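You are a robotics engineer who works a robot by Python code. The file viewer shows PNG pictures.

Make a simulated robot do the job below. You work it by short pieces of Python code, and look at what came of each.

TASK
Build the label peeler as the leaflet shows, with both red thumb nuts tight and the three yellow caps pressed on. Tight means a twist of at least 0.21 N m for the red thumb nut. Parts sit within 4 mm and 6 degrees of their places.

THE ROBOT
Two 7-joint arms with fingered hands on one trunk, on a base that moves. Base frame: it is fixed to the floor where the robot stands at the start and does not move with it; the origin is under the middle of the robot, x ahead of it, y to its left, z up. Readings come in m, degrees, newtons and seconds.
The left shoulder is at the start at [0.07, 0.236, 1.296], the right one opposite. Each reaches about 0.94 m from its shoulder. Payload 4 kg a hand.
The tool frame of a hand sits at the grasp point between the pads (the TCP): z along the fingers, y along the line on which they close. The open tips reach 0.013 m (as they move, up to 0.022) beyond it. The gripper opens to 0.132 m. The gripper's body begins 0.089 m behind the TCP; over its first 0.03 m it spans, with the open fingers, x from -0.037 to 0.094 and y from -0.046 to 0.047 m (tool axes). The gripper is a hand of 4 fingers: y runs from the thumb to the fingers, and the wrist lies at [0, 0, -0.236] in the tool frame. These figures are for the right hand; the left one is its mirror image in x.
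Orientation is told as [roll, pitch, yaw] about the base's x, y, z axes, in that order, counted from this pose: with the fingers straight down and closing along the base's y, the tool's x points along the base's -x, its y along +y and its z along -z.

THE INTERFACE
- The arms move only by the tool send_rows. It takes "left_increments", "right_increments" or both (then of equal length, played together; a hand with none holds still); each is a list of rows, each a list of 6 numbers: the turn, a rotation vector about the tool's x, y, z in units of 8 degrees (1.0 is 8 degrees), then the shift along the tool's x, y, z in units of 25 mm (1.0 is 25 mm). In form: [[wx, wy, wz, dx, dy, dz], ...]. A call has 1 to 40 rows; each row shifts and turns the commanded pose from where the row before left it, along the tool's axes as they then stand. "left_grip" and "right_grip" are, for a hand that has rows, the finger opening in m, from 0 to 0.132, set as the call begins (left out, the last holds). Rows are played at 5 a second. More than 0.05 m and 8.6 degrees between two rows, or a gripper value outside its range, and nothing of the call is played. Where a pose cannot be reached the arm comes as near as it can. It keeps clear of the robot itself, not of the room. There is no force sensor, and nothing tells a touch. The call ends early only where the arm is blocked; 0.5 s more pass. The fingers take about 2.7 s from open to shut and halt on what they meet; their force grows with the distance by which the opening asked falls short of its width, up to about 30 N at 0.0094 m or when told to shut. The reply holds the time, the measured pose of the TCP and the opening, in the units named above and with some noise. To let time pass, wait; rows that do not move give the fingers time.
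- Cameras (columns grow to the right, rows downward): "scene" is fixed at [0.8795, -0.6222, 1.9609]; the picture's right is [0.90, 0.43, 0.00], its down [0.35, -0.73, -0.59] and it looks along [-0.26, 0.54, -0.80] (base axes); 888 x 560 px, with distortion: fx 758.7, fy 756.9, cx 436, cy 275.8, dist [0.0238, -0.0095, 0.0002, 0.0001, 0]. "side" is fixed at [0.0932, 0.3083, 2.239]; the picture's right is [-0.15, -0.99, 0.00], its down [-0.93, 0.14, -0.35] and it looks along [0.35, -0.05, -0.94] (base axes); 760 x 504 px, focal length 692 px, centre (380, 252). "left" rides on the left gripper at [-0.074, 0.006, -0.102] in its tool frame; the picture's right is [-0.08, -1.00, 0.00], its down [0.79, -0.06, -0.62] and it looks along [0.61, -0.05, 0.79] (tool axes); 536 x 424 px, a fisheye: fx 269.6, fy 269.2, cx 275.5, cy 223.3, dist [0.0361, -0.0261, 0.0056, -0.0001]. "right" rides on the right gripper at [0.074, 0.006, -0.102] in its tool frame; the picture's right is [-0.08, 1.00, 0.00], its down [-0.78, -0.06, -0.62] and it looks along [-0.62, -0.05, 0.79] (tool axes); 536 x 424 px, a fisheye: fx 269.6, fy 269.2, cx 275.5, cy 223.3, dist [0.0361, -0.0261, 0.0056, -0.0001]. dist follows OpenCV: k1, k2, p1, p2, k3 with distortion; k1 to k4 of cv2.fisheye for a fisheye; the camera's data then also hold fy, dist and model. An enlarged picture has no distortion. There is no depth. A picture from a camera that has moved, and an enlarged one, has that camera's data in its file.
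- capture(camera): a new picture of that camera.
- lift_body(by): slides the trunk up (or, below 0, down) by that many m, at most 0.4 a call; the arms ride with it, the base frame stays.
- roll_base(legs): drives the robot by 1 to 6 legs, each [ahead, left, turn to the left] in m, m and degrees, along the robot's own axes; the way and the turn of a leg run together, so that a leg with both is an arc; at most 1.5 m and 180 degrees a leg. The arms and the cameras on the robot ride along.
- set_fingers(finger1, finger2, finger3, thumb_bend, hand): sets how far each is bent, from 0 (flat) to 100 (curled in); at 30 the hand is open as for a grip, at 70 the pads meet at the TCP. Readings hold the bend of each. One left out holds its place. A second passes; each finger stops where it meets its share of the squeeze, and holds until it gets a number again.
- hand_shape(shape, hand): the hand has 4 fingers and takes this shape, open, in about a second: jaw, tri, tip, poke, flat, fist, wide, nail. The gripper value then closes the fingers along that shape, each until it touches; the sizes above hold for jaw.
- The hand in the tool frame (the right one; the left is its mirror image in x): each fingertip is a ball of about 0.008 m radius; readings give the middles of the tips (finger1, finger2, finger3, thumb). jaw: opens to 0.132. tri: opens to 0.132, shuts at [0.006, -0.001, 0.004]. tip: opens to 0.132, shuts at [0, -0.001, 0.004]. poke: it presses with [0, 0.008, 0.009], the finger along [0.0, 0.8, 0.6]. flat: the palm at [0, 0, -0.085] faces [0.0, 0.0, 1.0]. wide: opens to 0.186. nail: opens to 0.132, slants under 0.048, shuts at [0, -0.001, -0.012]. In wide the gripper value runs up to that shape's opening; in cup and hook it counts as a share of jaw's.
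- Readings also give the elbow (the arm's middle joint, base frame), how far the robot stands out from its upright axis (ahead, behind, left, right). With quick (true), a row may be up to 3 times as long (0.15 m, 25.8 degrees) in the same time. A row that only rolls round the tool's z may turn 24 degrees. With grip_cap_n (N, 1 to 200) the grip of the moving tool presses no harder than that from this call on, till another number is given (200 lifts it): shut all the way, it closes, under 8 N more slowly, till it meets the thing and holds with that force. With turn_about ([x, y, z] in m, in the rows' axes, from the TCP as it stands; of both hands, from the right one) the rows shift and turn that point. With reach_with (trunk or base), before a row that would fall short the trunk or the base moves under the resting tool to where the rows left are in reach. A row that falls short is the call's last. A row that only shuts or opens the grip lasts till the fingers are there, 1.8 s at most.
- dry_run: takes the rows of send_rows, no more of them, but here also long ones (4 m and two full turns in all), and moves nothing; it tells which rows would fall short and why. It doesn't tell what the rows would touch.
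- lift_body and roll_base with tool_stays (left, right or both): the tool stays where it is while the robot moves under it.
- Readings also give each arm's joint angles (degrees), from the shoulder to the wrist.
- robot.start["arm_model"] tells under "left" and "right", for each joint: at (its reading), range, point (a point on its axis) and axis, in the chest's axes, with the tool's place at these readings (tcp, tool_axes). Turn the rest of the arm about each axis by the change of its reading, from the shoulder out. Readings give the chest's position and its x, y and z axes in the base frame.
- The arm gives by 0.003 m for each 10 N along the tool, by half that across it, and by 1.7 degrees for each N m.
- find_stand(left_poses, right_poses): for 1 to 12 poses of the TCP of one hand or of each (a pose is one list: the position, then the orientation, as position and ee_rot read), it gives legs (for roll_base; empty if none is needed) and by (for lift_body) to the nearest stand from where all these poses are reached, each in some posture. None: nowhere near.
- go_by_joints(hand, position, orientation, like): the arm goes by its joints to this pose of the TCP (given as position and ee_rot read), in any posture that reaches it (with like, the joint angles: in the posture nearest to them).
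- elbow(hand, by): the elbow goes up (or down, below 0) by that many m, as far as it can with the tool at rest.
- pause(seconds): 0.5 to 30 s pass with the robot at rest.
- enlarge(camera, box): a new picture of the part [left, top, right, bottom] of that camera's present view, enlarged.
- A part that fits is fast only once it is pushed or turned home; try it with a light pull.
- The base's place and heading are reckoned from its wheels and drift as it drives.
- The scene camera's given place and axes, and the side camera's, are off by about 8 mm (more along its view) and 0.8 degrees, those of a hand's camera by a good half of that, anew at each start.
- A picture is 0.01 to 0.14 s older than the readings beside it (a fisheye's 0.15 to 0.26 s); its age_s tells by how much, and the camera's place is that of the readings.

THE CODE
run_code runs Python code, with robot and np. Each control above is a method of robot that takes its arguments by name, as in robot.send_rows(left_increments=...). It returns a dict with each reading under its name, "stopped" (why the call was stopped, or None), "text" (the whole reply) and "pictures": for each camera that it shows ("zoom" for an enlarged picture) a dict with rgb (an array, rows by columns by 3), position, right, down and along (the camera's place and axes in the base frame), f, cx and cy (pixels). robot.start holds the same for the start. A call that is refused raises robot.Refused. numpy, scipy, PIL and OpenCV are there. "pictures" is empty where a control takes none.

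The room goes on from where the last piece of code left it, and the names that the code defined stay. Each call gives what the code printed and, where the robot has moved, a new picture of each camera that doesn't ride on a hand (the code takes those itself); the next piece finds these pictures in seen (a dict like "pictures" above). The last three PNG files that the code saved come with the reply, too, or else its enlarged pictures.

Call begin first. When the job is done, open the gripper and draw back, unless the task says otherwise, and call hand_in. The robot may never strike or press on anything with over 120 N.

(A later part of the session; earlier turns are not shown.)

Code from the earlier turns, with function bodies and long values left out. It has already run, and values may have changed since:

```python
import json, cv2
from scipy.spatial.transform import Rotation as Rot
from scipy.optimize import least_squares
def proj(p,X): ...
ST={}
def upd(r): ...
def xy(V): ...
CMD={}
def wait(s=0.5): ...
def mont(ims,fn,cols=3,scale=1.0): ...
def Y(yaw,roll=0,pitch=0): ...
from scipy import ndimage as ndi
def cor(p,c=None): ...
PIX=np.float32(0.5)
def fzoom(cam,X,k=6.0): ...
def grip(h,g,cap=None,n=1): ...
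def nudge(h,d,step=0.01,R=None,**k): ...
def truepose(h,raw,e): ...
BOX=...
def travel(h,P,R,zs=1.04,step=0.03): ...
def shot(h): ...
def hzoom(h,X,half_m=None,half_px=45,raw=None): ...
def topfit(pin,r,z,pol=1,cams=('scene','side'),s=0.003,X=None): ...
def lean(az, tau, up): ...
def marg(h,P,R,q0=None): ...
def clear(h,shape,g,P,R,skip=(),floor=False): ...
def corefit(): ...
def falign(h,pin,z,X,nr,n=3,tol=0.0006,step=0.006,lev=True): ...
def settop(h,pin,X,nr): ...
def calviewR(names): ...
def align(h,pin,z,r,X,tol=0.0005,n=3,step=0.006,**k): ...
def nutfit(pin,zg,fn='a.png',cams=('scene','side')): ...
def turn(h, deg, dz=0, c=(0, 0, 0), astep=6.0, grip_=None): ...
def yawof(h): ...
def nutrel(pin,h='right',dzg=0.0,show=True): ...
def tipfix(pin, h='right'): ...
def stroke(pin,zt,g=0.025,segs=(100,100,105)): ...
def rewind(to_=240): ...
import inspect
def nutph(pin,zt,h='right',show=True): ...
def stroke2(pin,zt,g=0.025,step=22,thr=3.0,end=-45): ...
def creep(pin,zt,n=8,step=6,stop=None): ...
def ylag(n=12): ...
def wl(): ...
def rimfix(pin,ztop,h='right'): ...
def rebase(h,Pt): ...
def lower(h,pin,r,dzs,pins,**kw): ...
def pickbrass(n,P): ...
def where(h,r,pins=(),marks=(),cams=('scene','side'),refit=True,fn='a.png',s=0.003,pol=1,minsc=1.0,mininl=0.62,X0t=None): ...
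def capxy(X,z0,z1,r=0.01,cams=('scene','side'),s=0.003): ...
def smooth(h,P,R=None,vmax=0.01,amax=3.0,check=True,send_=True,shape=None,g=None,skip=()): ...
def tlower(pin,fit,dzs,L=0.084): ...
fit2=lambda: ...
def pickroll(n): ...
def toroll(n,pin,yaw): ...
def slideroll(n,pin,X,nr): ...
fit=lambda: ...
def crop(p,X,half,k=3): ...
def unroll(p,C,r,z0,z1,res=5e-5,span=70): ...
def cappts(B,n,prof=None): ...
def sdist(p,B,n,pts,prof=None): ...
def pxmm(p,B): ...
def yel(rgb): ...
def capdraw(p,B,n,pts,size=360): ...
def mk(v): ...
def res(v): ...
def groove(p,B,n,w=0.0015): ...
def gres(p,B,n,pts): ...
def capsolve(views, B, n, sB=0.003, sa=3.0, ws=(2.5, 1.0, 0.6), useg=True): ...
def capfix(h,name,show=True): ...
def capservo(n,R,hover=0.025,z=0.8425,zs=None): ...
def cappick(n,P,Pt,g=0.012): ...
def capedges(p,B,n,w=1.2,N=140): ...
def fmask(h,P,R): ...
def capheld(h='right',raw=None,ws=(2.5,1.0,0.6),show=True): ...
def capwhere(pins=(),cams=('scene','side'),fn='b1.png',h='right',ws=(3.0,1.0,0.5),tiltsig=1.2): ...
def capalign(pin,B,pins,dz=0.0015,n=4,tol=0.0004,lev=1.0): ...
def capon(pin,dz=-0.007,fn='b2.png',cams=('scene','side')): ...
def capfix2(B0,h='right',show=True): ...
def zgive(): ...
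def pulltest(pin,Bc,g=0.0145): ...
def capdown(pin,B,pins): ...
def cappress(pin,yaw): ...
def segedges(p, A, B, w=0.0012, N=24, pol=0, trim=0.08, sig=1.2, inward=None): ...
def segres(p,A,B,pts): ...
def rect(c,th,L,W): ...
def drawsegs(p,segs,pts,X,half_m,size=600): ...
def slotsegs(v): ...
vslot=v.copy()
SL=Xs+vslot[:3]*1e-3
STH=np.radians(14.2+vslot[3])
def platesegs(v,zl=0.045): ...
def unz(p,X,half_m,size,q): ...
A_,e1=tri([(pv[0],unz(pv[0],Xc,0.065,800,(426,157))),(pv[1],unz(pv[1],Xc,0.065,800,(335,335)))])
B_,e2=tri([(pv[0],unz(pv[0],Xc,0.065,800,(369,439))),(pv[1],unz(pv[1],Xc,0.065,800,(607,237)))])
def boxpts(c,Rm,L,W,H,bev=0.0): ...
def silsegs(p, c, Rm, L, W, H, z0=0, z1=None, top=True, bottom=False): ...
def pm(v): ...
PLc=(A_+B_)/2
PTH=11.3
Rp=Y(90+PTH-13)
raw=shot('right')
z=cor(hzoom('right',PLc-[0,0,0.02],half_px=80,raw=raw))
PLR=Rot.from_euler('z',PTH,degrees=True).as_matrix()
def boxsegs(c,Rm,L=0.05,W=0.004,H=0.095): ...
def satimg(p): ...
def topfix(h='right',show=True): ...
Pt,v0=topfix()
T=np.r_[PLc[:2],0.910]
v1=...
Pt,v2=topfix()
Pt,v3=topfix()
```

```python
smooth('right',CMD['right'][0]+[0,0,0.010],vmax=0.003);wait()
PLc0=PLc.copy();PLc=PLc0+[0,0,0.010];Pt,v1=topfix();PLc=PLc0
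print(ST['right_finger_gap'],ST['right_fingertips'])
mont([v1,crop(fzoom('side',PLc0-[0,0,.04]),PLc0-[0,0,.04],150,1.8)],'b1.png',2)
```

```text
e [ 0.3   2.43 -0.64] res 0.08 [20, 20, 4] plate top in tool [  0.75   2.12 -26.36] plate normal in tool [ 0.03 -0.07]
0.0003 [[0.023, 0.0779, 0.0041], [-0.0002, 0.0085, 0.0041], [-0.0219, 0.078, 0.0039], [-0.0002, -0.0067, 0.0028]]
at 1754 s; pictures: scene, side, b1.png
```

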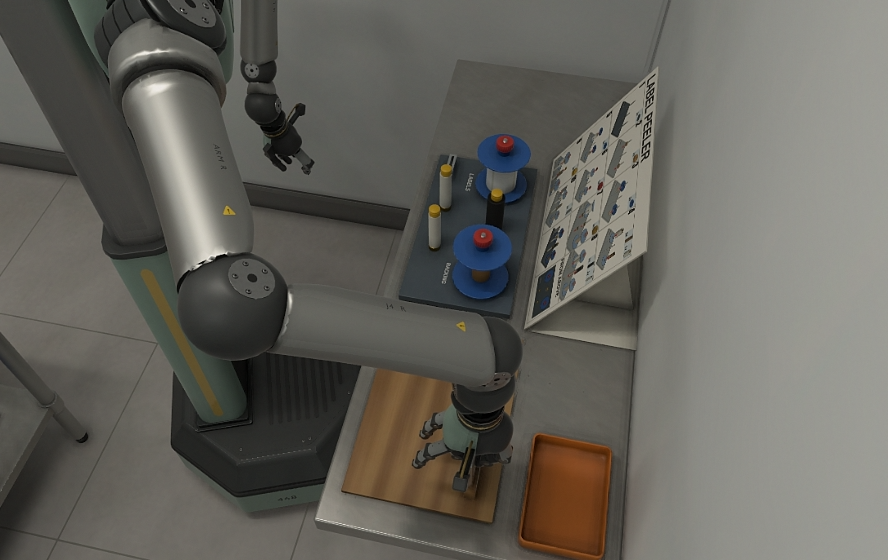

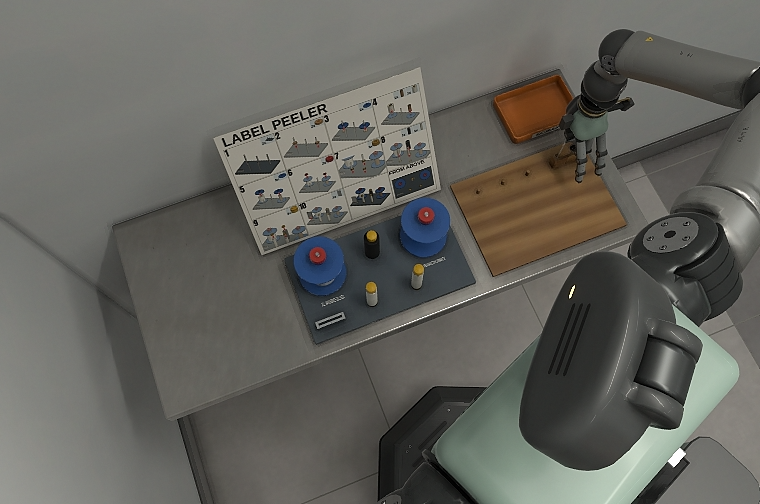

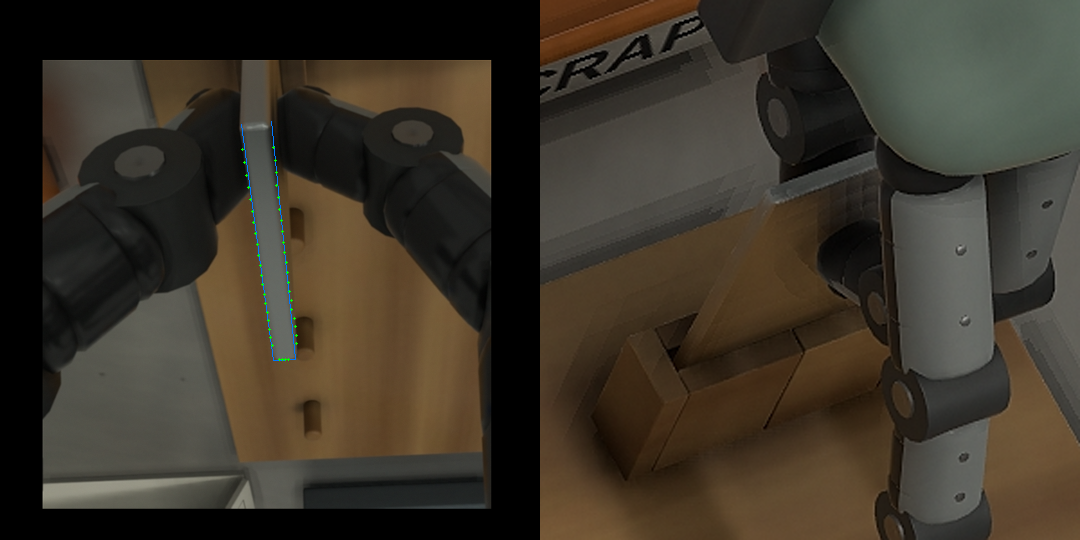

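```python
smooth('right',CMD['right'][0]+[0,0,0.045],vmax=0.004);wait()
raw=shot('right');P_,R_=truepose('right',raw,0);a=hzoom('right',P_+[0,0,-0.02],half_px=90,raw=raw)
smooth('right',xy((0.60,-0.28,0.965)),vmax=0.008);wait()
raw=shot('right');P_,R_=truepose('right',raw,0);b=hzoom('right',P_+[0,0,-0.02],half_px=90,raw=raw);Xm=P_-[0,0,0.03]
print(ST['right_finger_gap'],ST['right_fingertips'])
mont([a,b],'b1.png',2)
mont([crop(fzoom('scene',Xm),Xm,230,1.4),crop(fzoom('side',Xm),Xm,160,2.0)],'b2.png',2)
```

```text
0.0003 [[0.023, 0.0779, 0.0041], [-0.0002, 0.0085, 0.0041], [-0.0219, 0.078, 0.0039], [-0.0002, -0.0067, 0.0028]]
at 1763 s; pictures: scene, side, b1.png, b2.png
```

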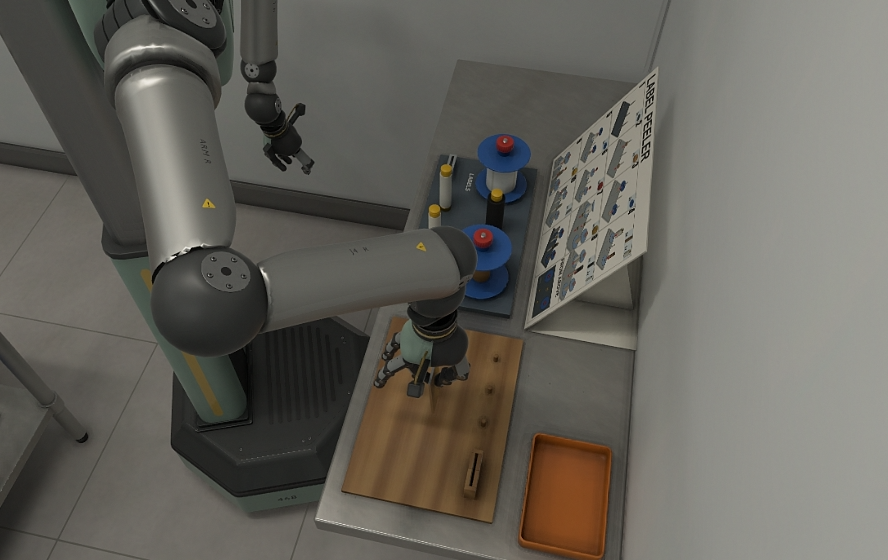

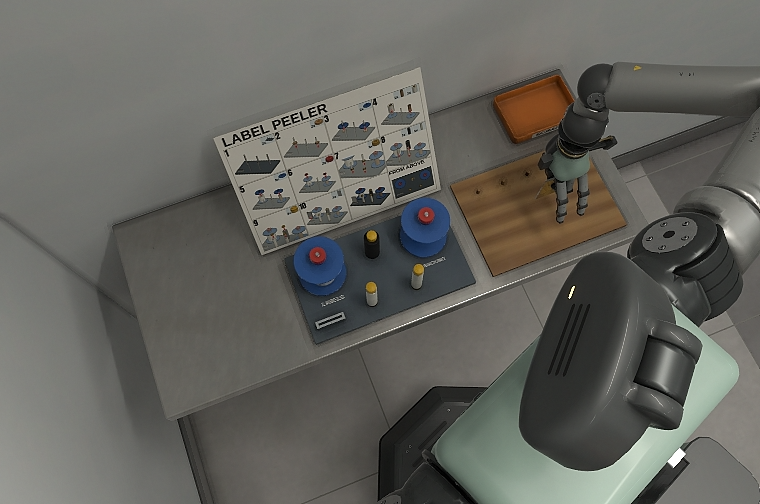

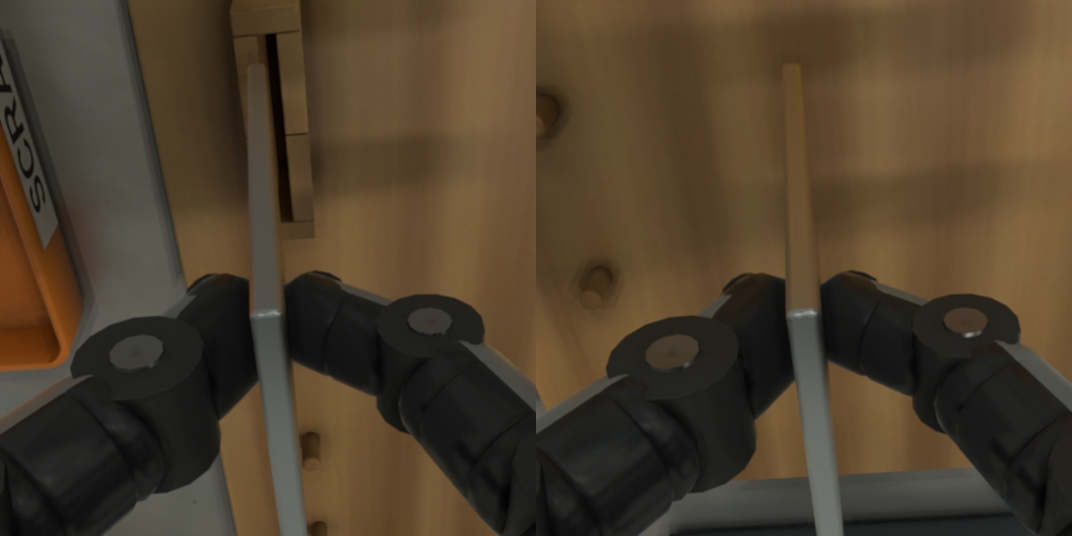

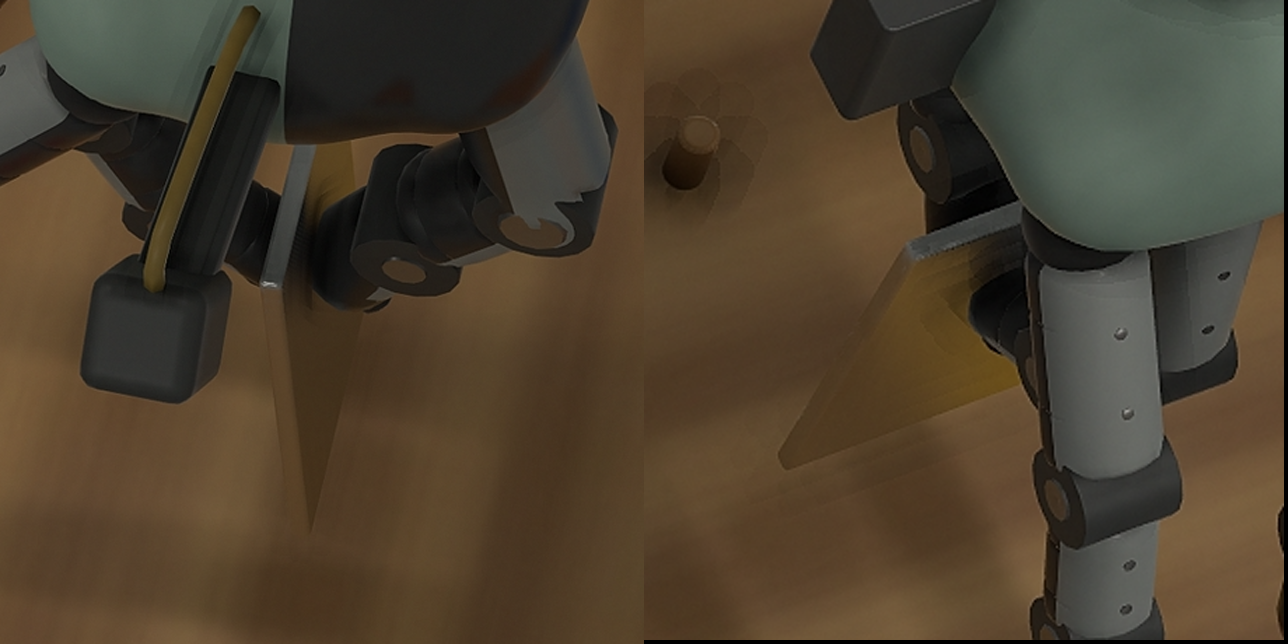

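```python
PH=0.095
def ppose(v,c0,R0): return c0+v[:3]*1e-3,Rot.from_rotvec(np.radians(v[3:6])).as_matrix()@R0
def psegs(kind,c,Rm,H,p=None):
    q=lambda b,a,z:c+Rm@np.array([b*0.00195,a*0.0249,-z])
    if kind=='hand': return [(q(1,-1,3e-4),q(1,1,3e-4),16),(q(-1,-1,3e-4),q(-1,1,3e-4),16),(q(-.7,1,2e-4),q(.7,1,2e-4),3),(q(1,-1,0.003),q(1,-1,H),24),(q(-1,-1,0.003),q(-1,-1,H),24),(q(-.7,-1,H-2e-4),q(.7,-1,H-2e-4),3)]
    return [(A,B,20 if np.linalg.norm(A-B)>0.02 else 3) for A,B in silsegs(p,c,Rm,0.0496,0.0036,H,top=True,bottom=True)]
def pscore(p,segs):
    f=np.sqrt(p['rgb'].astype(np.float32)+4)*10
    if '_g' not in p: p['_g']=[ndi.gaussian_filter(f,(1.3,1.3,0),order=o) for o in((0,1,0),(1,0,0))]
    s=0
    for A,B,N in segs:
        if N<5: continue
        C=proj(p,A+(B-A)*np.linspace(0.03,0.97,40)[:,None])-PIX;d=C[-1]-C[0];d/=np.linalg.norm(d);Q=C.astype(np.float32)[None]
        g=cv2.remap(p['_g'][0],Q[...,0],Q[...,1],cv2.INTER_LINEAR)[0]*d[1]-cv2.remap(p['_g'][1],Q[...,0],Q[...,1],cv2.INTER_LINEAR)[0]*d[0]
        s+=np.sqrt(np.minimum(np.linalg.norm(g,axis=1),4)).mean()
    return s
def plateheld(raw=None,search=True,show=True,H=None):
    H=H or PH;raw=raw or shot('right');P,R=truepose('right',raw,0);ct,Rt_=PHELD;c0,R0=P+R@ct,R@Rt_
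    za=cor(hzoom('right',c0+R0@np.array([0,-0.025,-H*0.45]),half_px=62,raw=raw));zb=cor(hzoom('right',c0,half_px=66,raw=raw));Z=[zb]*3+[za]*3
    if search:
        piv=P+R@np.array([0,0.001,0.004]);best=(-1,)
        for a in np.arange(-6,6.01,0.15):
            for dy in np.arange(-1.2,1.21,0.3):
                Q=Rot.from_rotvec(R0[:,1]*np.radians(a)).as_matrix();c=piv+Q@(c0-piv)+R0[:,0]*dy*1e-3;S=psegs('hand',c,Q@R0,H);s=pscore(zb,S[:3])+pscore(za,S[3:])*1.5
                if s>best[0]:best=(s,c,Q@R0)
        _,c0,R0=best
    v=np.zeros(6)
    for w,w2 in((0.0008,0.004),(0.0005,0.001),(0.0004,0.0005)):
        S=psegs('hand',*ppose(v,c0,R0),H);E=[segedges(z,A,B,w=w if N>5 else w2,N=N,trim=0.05 if N>5 else 0.15) for z,(A,B,N) in zip(Z,S)]
        s=least_squares(lambda v:np.concatenate([v[:3]/1.0,v[3:]/1.5]+[segres(z,A,B,e)/0.1 for z,(A,B,N),e in zip(Z,psegs('hand',*ppose(v,c0,R0),H),E) if len(e)]),v,loss='cauchy');v=s.x
    c,Rm=ppose(v,c0,R0);PHELD[:]=[R.T@(c-P),R.T@Rm];m=np.median(np.abs(s.fun[6:]))*0.1
    rv=np.degrees(Rot.from_matrix(Rot.from_euler('z',-STH).as_matrix()@Rm).as_rotvec())
    if show: print('plate top in tool',np.round(PHELD[0]*1e3,2),'near-bottom',np.round(R.T@(c+Rm@np.array([0,-0.025,-H])-P)*1e3,2),'world rot (inplane,roll,yaw)',np.round(rv,2),'res %.3f'%m,[len(e) for e in E])
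    S=[x[:2] for x in psegs('hand',c,Rm,H)]
    return c,Rm,[drawsegs(zb,S[:3],E[:3],c,0.028,450),drawsegs(za,S[3:],E[3:],c+Rm@np.array([0,-0.025,-H*0.4]),0.035,450)],(Z,E)
PHELD=[np.array([0.0007,0.0025,-0.0263]),CMD['right'][1].T@PLR]
c,Rm,V,_=plateheld();c,Rm,V,_=plateheld(search=False)
Xm=c-[0,0,0.05];T_=[cor(fzoom(k,Xm)) for k in('scene','side')]
mont(V+[drawsegs(t,boxsegs(c,Rm,H=PH),[],Xm,0.05,450) for t in T_],'b1.png',4)
```

```text
plate top in tool [  1.51   2.9  -25.87] near-bottom [24.21 -2.45 69.56] world rot (inplane,roll,yaw) [ 1.47 -3.11 -0.28] res 0.071 [16, 14, 3, 12, 18, 3]
plate top in tool [  1.64   2.91 -25.97] near-bottom [24.28 -2.44 69.47] world rot (inplane,roll,yaw) [ 1.51 -3.1  -0.25] res 0.074 [16, 14, 3, 16, 17, 3]
at 1763 s; pictures: b1.png
```

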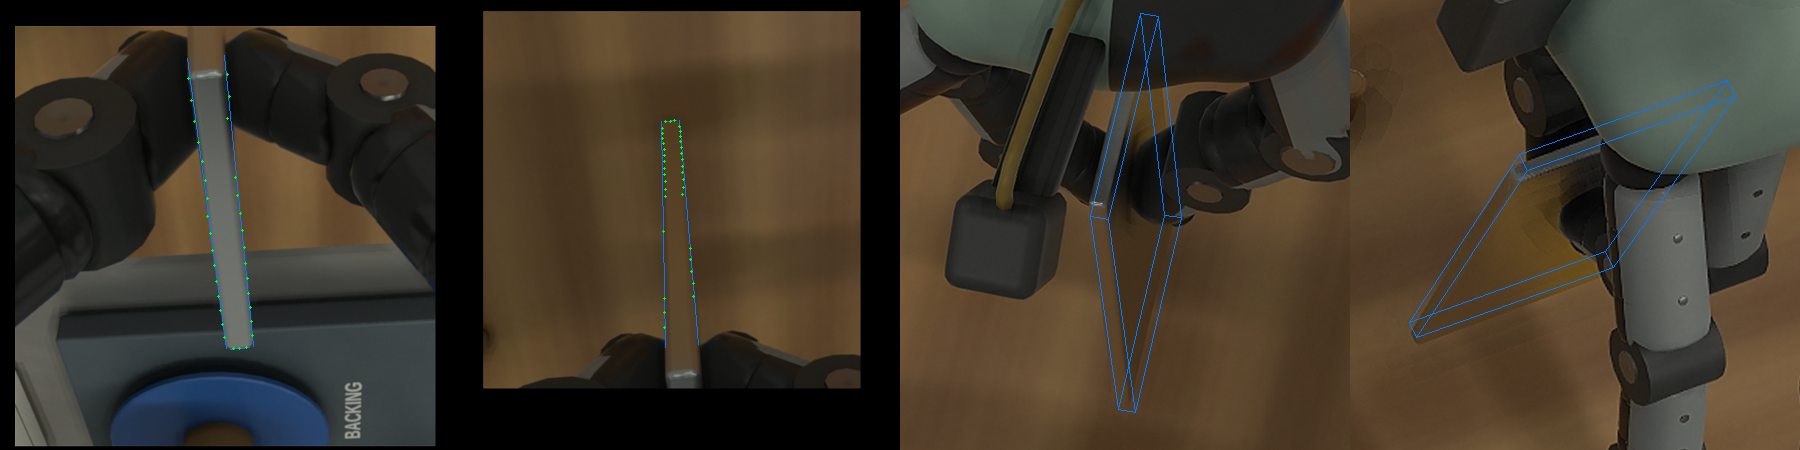

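```python
def ridge(p,A,B,w=0.003):
    C=proj(p,np.array([A,(A+B)/2,B]));d=C[-1]-C[0];L=np.linalg.norm(d);d/=L;n=np.array([d[1],-d[0]]);k=pxmm(p,A)*1e3;s=np.arange(-w*k,w*k,0.2)
    Q=(C[1]+s[None,:,None]*n+np.linspace(-L/2,L/2,9)[:,None,None]*d-PIX).astype(np.float32);pr=cv2.remap(p['rgb'].astype(np.float32).mean(2),Q[...,0],Q[...,1],cv2.INTER_LINEAR).mean(0)
    g=-ndi.gaussian_filter1d(pr,10,order=2,mode='nearest');j=g.argmax()
    return np.array([c+s[j]*n for c in C]) if g[j]>0.02 else np.zeros((0,2))
_ps=psegs
def psegs(kind,c,Rm,H,p=None):
    S=_ps(kind,c,Rm,H,p)
    if kind=='hand': q=lambda b,a,z:c+Rm@np.array([b*0.00195,a*0.0247,-z]);S=S[:3]+[(q(-.6,-1,3e-4),q(.6,-1,3e-4),0)]+S[3:]
    return S
src=inspect.getsource(plateheld).replace('Z=[zb]*3+[za]*3','Z=[zb]*4+[za]*3').replace('S[:3]','S[:4]').replace('S[3:]','S[4:]').replace('E[:3]','E[:4]').replace('E[3:]','E[4:]').replace('E=[segedges(z,A,B,w=w if N>5 else w2,N=N,trim=0.05 if N>5 else 0.15) for','E=[ridge(z,A,B,w2) if N==0 else segedges(z,A,B,w=w if N>5 else w2,N=N,trim=0.05 if N>5 else 0.15) for').replace("loss='cauchy'","loss='cauchy' if w2<0.002 else 'soft_l1'")
exec(src)
c,Rm,V,_=plateheld();c,Rm,V,_=plateheld(search=False)
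mont(V+[drawsegs(t,boxsegs(c,Rm,H=PH),[],Xm,0.05,450) for t in T_],'b1.png',4)
RS=Rot.from_euler('z',STH).as_matrix()
def handfor(Bm,Rw):
    # hand pose that puts the middle of the plate's bottom edge at Bm with plate axes Rw
    R=Rw@PHELD[1].T;return Bm+Rw@np.array([0,0,PH])-R@PHELD[0],R
Pn,Rn=handfor(SL+[0,0,0.125],RS);print(Pn,np.degrees(Rot.from_matrix(Rn@Y(88.65).T).as_rotvec()))
print(clear('right','tip',0.02,*handfor(np.r_[SL[:2],0.8495],RS)))
smooth('right',np.r_[CMD['right'][0][:2],Pn[2]],Rn,vmax=0.008);wait();plateheld()
```

```text
plate top in tool [  6.35   3.1  -28.14] near-bottom [24.65 -2.35 68.22] world rot (inplane,roll,yaw) [ 4.1  -3.13 -0.13] res 0.048 [16, 13, 3, 3, 11, 22, 3]
plate top in tool [  8.37   3.19 -29.1 ] near-bottom [24.83 -2.24 67.6 ] world rot (inplane,roll,yaw) [ 5.18 -3.12 -0.12] res 0.090 [16, 14, 3, 3, 13, 14, 3]
[0.4633 0.3634 1.0591] [-5.6164  2.0578 -0.4286]
[(10.5, 'topL'), (30.2, 'roll')]
plate top in tool [  9.23   3.27 -29.47] near-bottom [24.69 -1.94 67.4 ] world rot (inplane,roll,yaw) [1.09 0.6  0.33] res 0.073 [16, 15, 3, 3, 17, 18, 3]
at 1767 s; pictures: scene, side, b1.png
```

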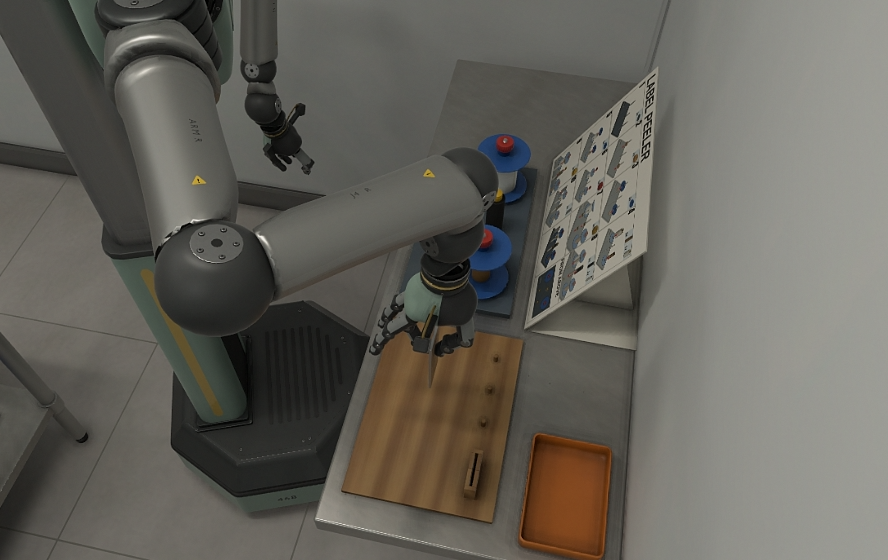

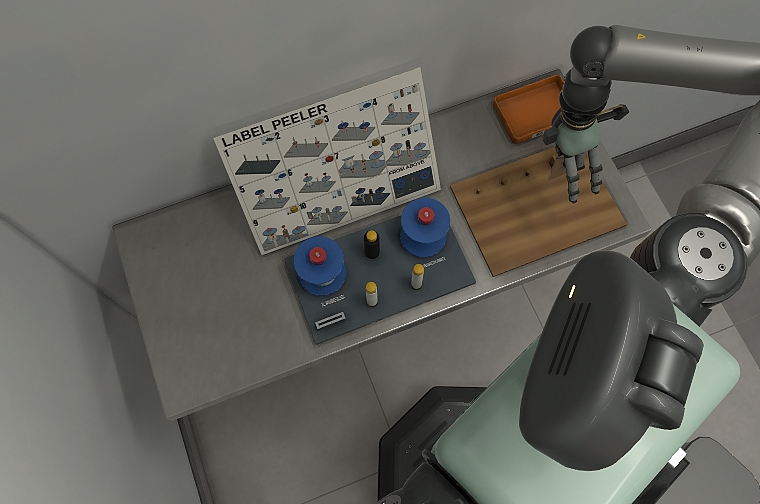

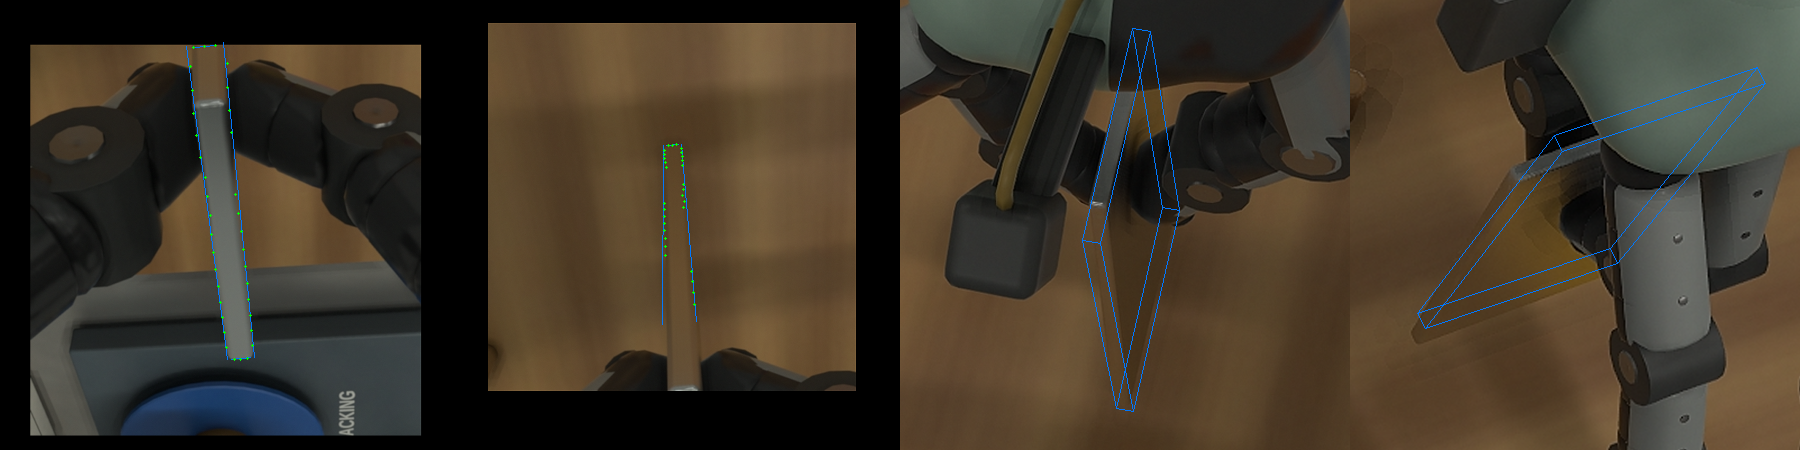

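```python
def ridge(p,A,B,w=0.003):
    C=proj(p,np.array([A,(A+B)/2,B]));d=C[-1]-C[0];L=np.linalg.norm(d);d/=L;n=np.array([d[1],-d[0]]);k=pxmm(p,A)*1e3;s=np.arange(-w*k-8,w*k+8,0.2)
    Q=(C[1]+s[None,:,None]*n+np.linspace(-L/2,L/2,9)[:,None,None]*d-PIX).astype(np.float32);pr=cv2.remap(p['rgb'].astype(np.float32).mean(2),Q[...,0],Q[...,1],cv2.INTER_LINEAR,borderMode=cv2.BORDER_REPLICATE).mean(0)
    g=-ndi.gaussian_filter1d(pr,10,order=2,mode='nearest');j=g[35:-35].argmax()+35
    return np.array([c+s[j]*n for c in C]) if g[j]>0.02 else np.zeros((0,2))
src=src.replace('half_px=66','half_px=80').replace('half_px=62','half_px=70');exec(src)
R_=CMD['right'][1]
PHELD[:]=[np.array([0.0003,0.0029,-0.0256]),Y(88.3).T@Rot.from_rotvec(PLR[:,1]*np.radians(-3.1)).as_matrix()@PLR]
c,Rm,V,_=plateheld();c,Rm,V,_=plateheld(search=False);c,Rm,V,_=plateheld(search=False)
Xm=c-[0,0,0.05];T_=[cor(fzoom(k,Xm)) for k in('scene','side')]
mont(V+[drawsegs(t,boxsegs(c,Rm,H=PH),[],Xm,0.05,450) for t in T_],'b1.png',4)
```

```text
plate top in tool [ -0.88   2.83 -24.85] near-bottom [23.93 -2.16 70.07] world rot (inplane,roll,yaw) [-4.49  0.67  0.22] res 0.105 [16, 16, 3, 3, 24, 17, 3]
plate top in tool [ -0.93   2.81 -24.79] near-bottom [23.96 -2.23 70.11] world rot (inplane,roll,yaw) [-4.53  0.63  0.19] res 0.111 [16, 16, 3, 3, 24, 18, 3]
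plate top in tool [ -0.97   2.81 -24.77] near-bottom [23.94 -2.25 70.12] world rot (inplane,roll,yaw) [-4.54  0.61  0.19] res 0.111 [16, 16, 3, 3, 24, 20, 3]
at 1767 s; pictures: b1.png
```

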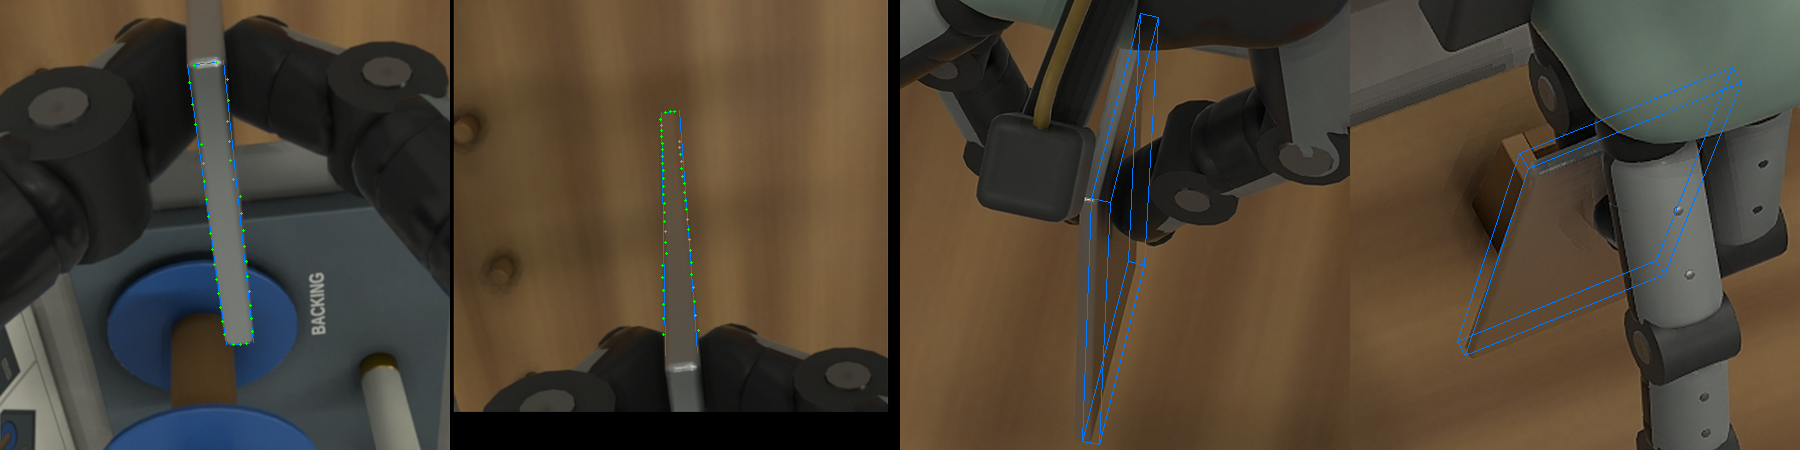

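```python
BOX.pop('peel',None)
Pn,Rn=handfor(SL+[0,0,0.125],RS);print(Pn,np.degrees(Rot.from_matrix(Rn@Y(88.65).T).as_rotvec()))
smooth('right',Pn,Rn,vmax=0.012,shape='tip',g=0.004);wait();c,Rm,V,_=plateheld()
Pn,Rn=handfor(SL+[0,0,0.016],RS);smooth('right',Pn,Rn,vmax=0.008,shape='tip',g=0.004);wait();c,Rm,V,_=plateheld()
Xm=SL+[0,0,0.02];T_=[cor(fzoom(k,Xm)) for k in('scene','side')];zs_=cor(hzoom('right',SL,half_px=50))
ss=[x[:2] for x in slotsegs(vslot)]
mont(V,'b1.png',2)
mont([drawsegs(t,boxsegs(c,Rm,H=PH)+ss,[],Xm,0.045,600) for t in T_]+[drawsegs(zs_,boxsegs(c,Rm,H=PH)+ss,[],SL,0.03,600)],'b2.png',3)
mont([drawsegs(t,[],[],Xm,0.045,600) for t in T_]+[drawsegs(zs_,[],[],SL,0.03,600)],'b3.png',3)
```

```text
[0.4645 0.3568 1.0641] [-0.6345  2.8682 -0.4401]
min clearance (83.4, 'nutB')
plate top in tool [ -1.21   2.78 -24.61] near-bottom [23.95 -3.21 70.16] world rot (inplane,roll,yaw) [-0.09 -0.2   0.03] res 0.034 [15, 16, 3, 3, 21, 24, 3]
min clearance (33.3, 'topL')
plate top in tool [ -0.16   2.96 -25.71] near-bottom [26.39 -3.02 68.68] world rot (inplane,roll,yaw) [-0.91  0.2   0.01] res 0.053 [16, 15, 3, 3, 18, 23, 3]
at 1783 s; pictures: scene, side, b1.png, b2.png, b3.png
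```

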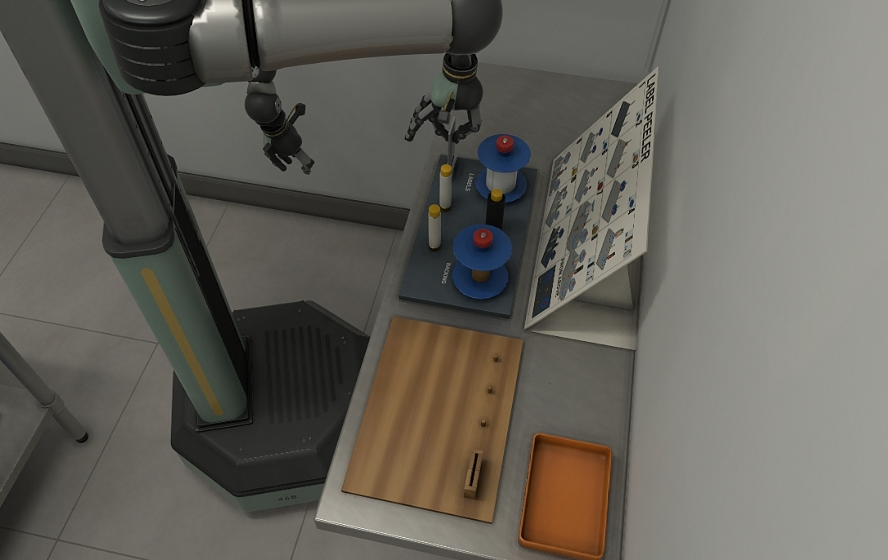

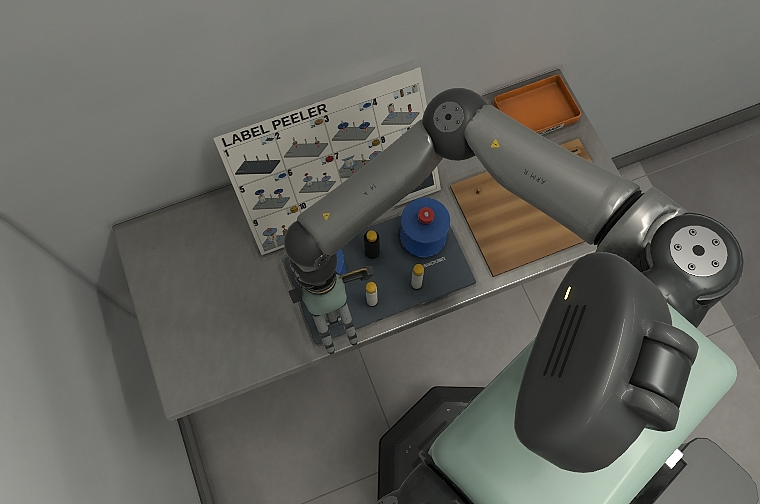

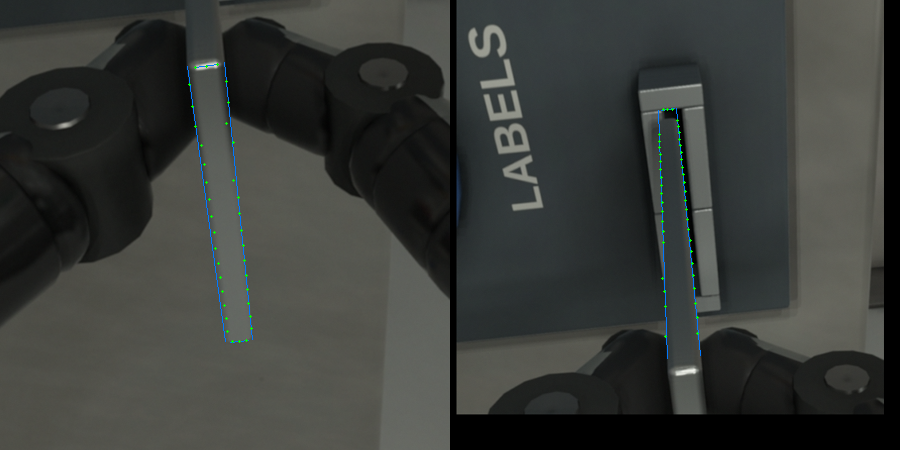

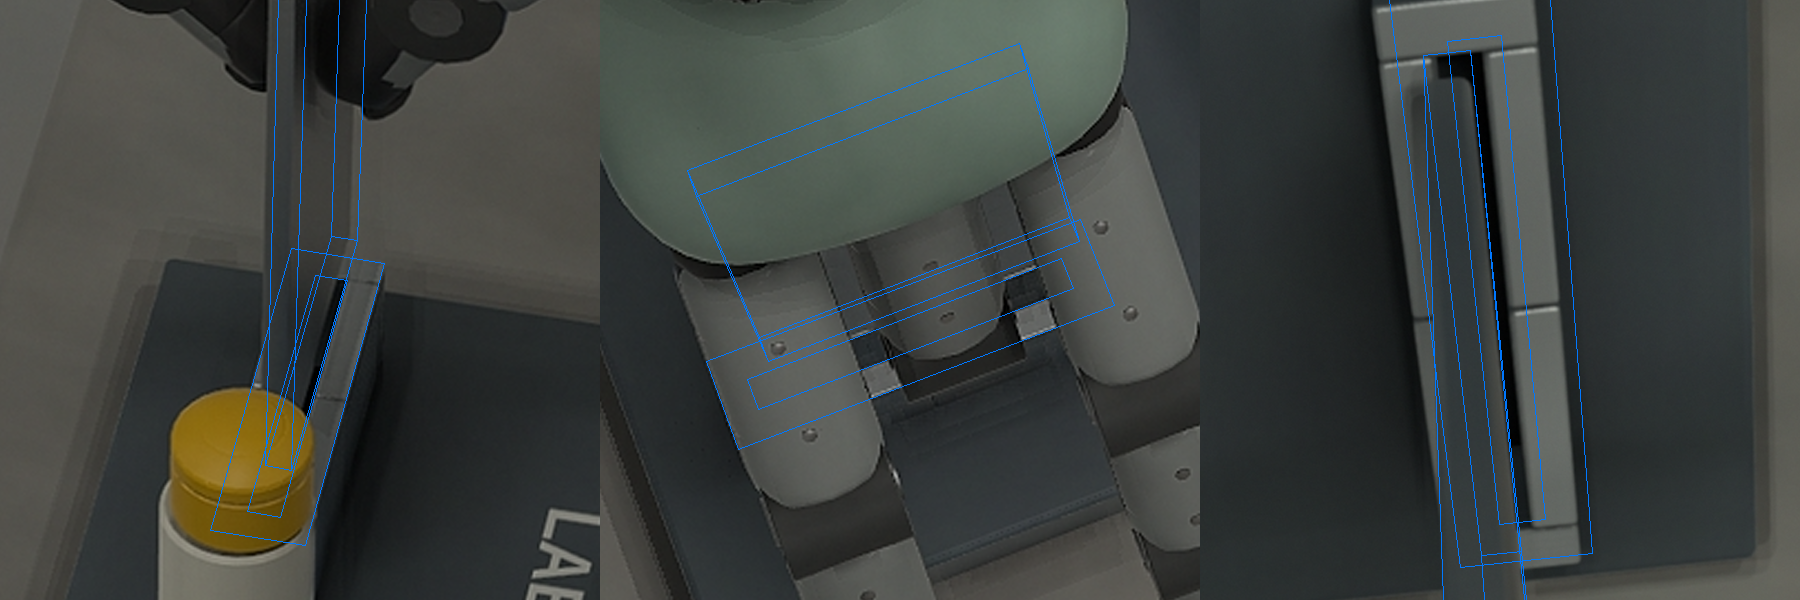

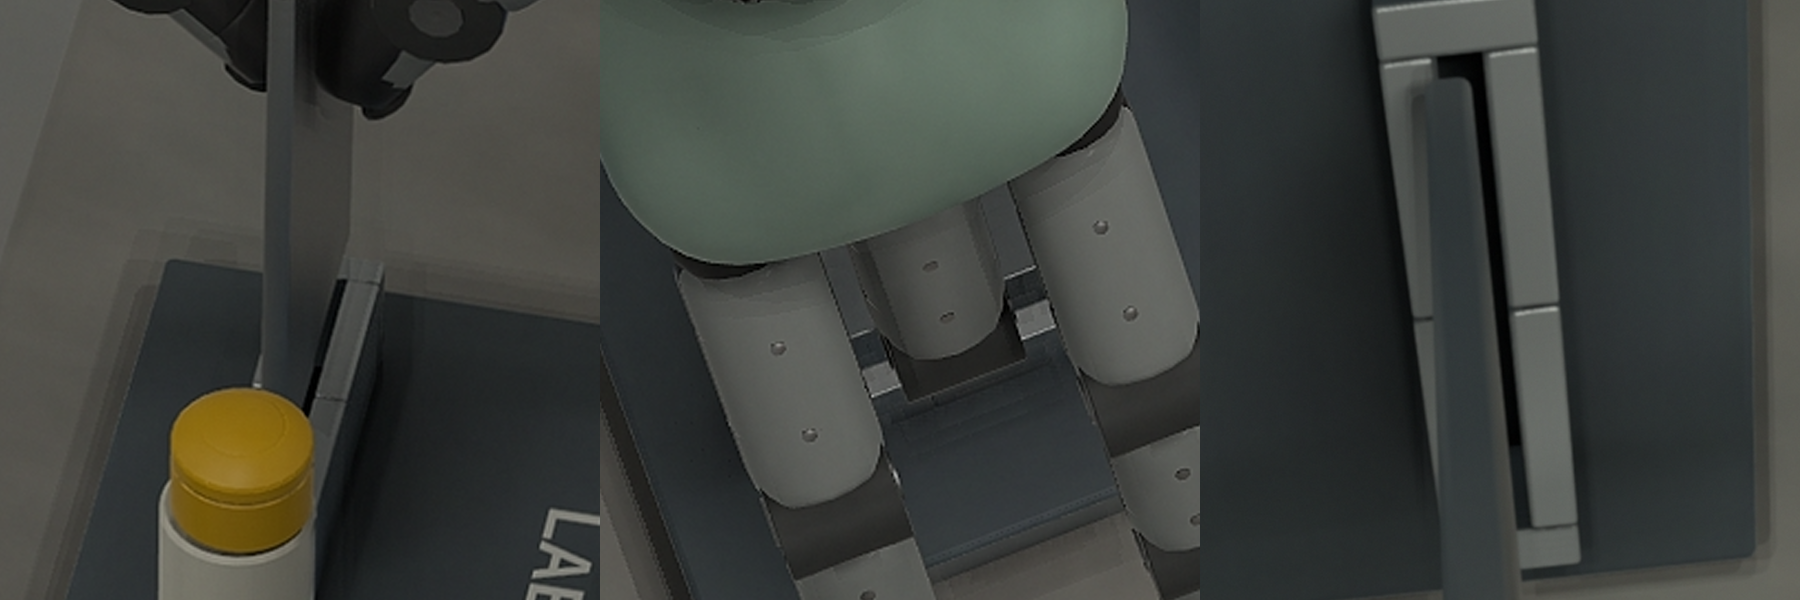

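```python
src2=src.replace('((0.0008,0.004),(0.0005,0.001),(0.0004,0.0005))','((0.0008,0.0009),(0.0005,0.0006),(0.0004,0.0005))').replace('np.arange(-6,6.01,0.15)','np.arange(-2.4,2.41,0.1)').replace('np.r_[v[:3]','np.r_[v[:3]');exec(src2)
def resetinplane():
    c,Rm=PHELD;nb=c+Rm@np.array([0,-0.025,-PH])
    def f(x):
        Q=Rot.from_rotvec([0,x[2]*1e-2,0]).as_matrix();c2=c+np.array([x[0],0,x[1]])*1e-3;nb2=c2+Q@Rm@np.array([0,-0.025,-PH]);return np.r_[c2[[0,2]]*1e3-[-1.0,-24.75],nb2[[0,2]]*1e3-[23.95,70.13]]
    x=least_squares(f,np.zeros(3)).x;PHELD[:]=[c+np.array([x[0],0,x[1]])*1e-3,Rot.from_rotvec([0,x[2]*1e-2,0]).as_matrix()@Rm]
resetinplane()
def slotfix(raw):
    z=cor(hzoom('right',SL,half_px=55,raw=raw))
    def segs(x):
        c=SL+x[:3]*1e-3;Rm=Rot.from_euler('z',STH+np.radians(x[3])).as_matrix();q=lambda v,u:c+Rm@np.array([v,u,0])*1e-3
        return [(q(-7.32,-29),q(-7.32,29),1,c,20),(q(7.32,-29),q(7.32,5),1,c,14),(q(-2.53,-24),q(-2.53,-2),-1,c,10),(q(-6.5,-30.35),q(6.5,-30.35),1,c,6),(q(-7,30.35),q(-4,30.35),1,c,3)]
    x=np.zeros(4)
    for w in(0.003,0.001,0.0005):
        E=[segedges(z,A,B,w=w if i!=2 else min(w,0.002),pol=pol,inward=c,N=N,trim=0.03) for i,(A,B,pol,c,N) in enumerate(segs(x))]
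        s=least_squares(lambda x:np.concatenate([x[:3]/1.3,x[3:]/0.3]+[segres(z,A,B,e)/0.1 for (A,B,*_),e in zip(segs(x),E) if len(e)]),x,loss='soft_l1' if w>0.002 else 'cauchy');x=s.x
    return x,z,E,segs(x),np.median(np.abs(s.fun[4:]))*0.1
def platewhere(search=True,fn='b1.png'):
    raw=shot('right');c,Rm,V,(Z,EP)=plateheld(raw,search=search);x,z,E,S,m=slotfix(raw)
    C=SL+x[:3]*1e-3;Rs=Rot.from_euler('z',STH+np.radians(x[3])).as_matrix()
    nb,fb=[Rs.T@(c+Rm@np.array([0,a*0.025,-PH])-C)*1e3 for a in(-1,1)];rv=np.degrees(Rot.from_matrix(Rs.T@Rm).as_rotvec())
    print('  slot fit',np.round(x,2),'res %.3f'%m,[len(e) for e in E],'| near corner',np.round(nb,2),'far',np.round(fb,2),'rot',np.round(rv,2))
    if fn: mont([V[0],V[1],drawsegs(z,[s[:2] for s in S],E,SL,0.034,450),drawsegs(z,[],[],SL+RS@np.array([0,-0.02,0]),0.012,450)],fn,4)
    return nb,fb,rv
def platemove(nb,rv,tnb,trv,gain=1.0,vmax=0.003):
    p,R=CMD['right'];corner=p+R@(PHELD[0]+PHELD[1]@np.array([0,-0.025,-PH]))
    Q=RS@Rot.from_rotvec(np.radians(trv)).as_matrix()@Rot.from_rotvec(np.radians(rv)).as_matrix().T@RS.T
    d=(np.array(tnb,float)-nb)*1e-3*gain
    smooth('right',corner+RS@d+Q@(p-corner),Q@R,vmax=vmax,amax=1.5,check=False);wait()
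nb,fb,rv=platewhere()
platemove(nb,rv,(0,-23.6,6),(5,0,0));nb,fb,rv=platewhere()
print(clear('right','tip',0.004,*CMD['right']))
```

```text
plate top in tool [ -1.11   2.87 -24.71] near-bottom [24.12 -3.19 70.03] world rot (inplane,roll,yaw) [-0.11  0.2   0.2 ] res 0.083 [16, 16, 3, 3, 21, 24, 3]
  slot fit [1.25 1.35 0.29 0.43] res 0.077 [20, 14, 10, 6, 3] | near corner [  0.91 -27.19  11.71] far [ 1.11 22.81 11.62] rot [-0.11  0.2  -0.23]
plate top in tool [ -1.27   2.88 -24.62] near-bottom [24.27 -3.29 70.03] world rot (inplane,roll,yaw) [ 4.84  0.13 -0.15] res 0.046 [16, 16, 3, 3, 23, 24, 3]
  slot fit [0.89 0.71 2.06 0.12] res 0.020 [20, 14, 6, 6, 2] | near corner [ -1.35 -23.22   4.18] far [-1.11 26.6   8.4 ] rot [ 4.84  0.12 -0.27]
[(31.7, 'topL'), (47.5, 'nutL')]
at 1785 s; pictures: scene, side, b1.png
```

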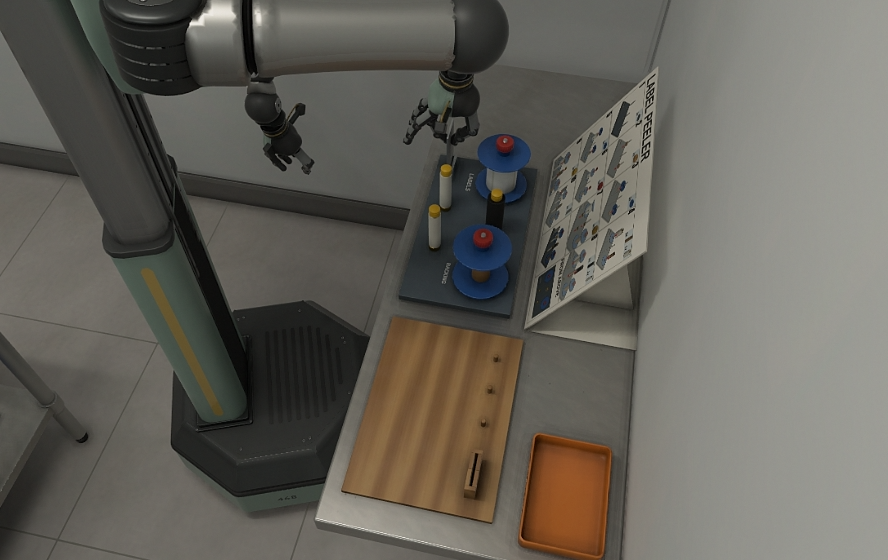

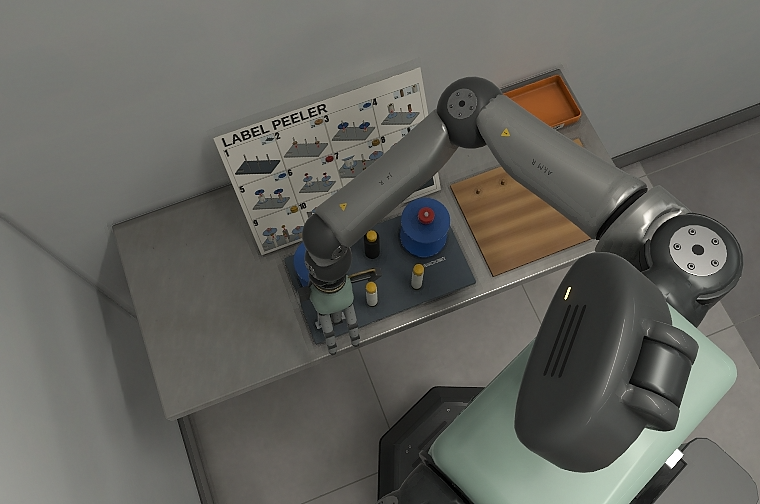

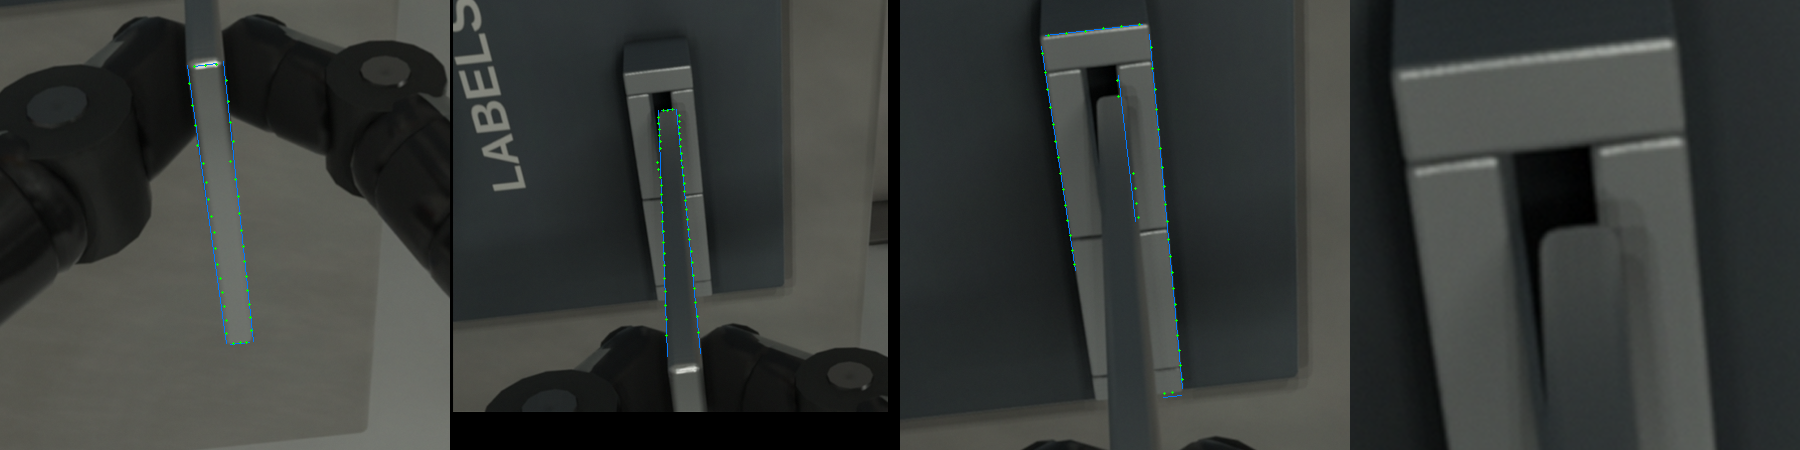

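```python
def platemove(nb,rv,tnb,trv=None,gain=1.0,vmax=0.003):
    p,R=CMD['right'];corner=p+R@(PHELD[0]+PHELD[1]@np.array([0,-0.025,-PH]))
    Q=np.eye(3) if trv is None else RS@Rot.from_rotvec(np.radians(trv)).as_matrix()@Rot.from_rotvec(np.radians(rv)).as_matrix().T@RS.T
    d=(np.array(tnb,float)-nb)*1e-3*gain
    smooth('right',corner+RS@d+Q@(p-corner),Q@R,vmax=vmax,amax=1.5,check=False);wait()
for i in range(5):
    platemove(nb,rv,(0,-23.5,2.5),None,gain=np.array([0.65,0.5,0.6]));nb,fb,rv=platewhere()
    if abs(nb[0])<0.25: break
```

```text
plate top in tool [ -1.31   2.59 -24.58] near-bottom [24.26 -3.26 70.09] world rot (inplane,roll,yaw) [ 4.81  0.39 -0.07] res 0.062 [16, 16, 3, 3, 23, 14, 3]
  slot fit [1.63 0.54 1.77 0.05] res 0.017 [20, 14, 10, 6, 0] | near corner [ -0.4  -23.32   3.48] far [-0.28 26.5   7.67] rot [ 4.81  0.39 -0.12]
plate top in tool [ -1.29   2.59 -24.57] near-bottom [24.24 -3.17 70.11] world rot (inplane,roll,yaw) [4.86 0.39 0.09] res 0.109 [16, 16, 3, 3, 23, 21, 3]
  slot fit [0.62 1.05 1.33 0.22] res 0.024 [20, 14, 10, 6, 2] | near corner [  0.33 -23.08   3.56] far [ 0.46 26.74  7.8 ] rot [ 4.86  0.38 -0.13]
plate top in tool [ -1.24   2.62 -24.65] near-bottom [24.28 -3.17 70.03] world rot (inplane,roll,yaw) [4.87 0.38 0.12] res 0.103 [16, 16, 3, 3, 24, 22, 3]
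  slot fit [0.65 0.91 1.61 0.24] res 0.036 [20, 14, 10, 6, 3] | near corner [  0.23 -22.94   3.36] far [ 0.36 26.87  7.61] rot [ 4.87  0.37 -0.12]
at 1789 s; pictures: scene, side, b1.png
```

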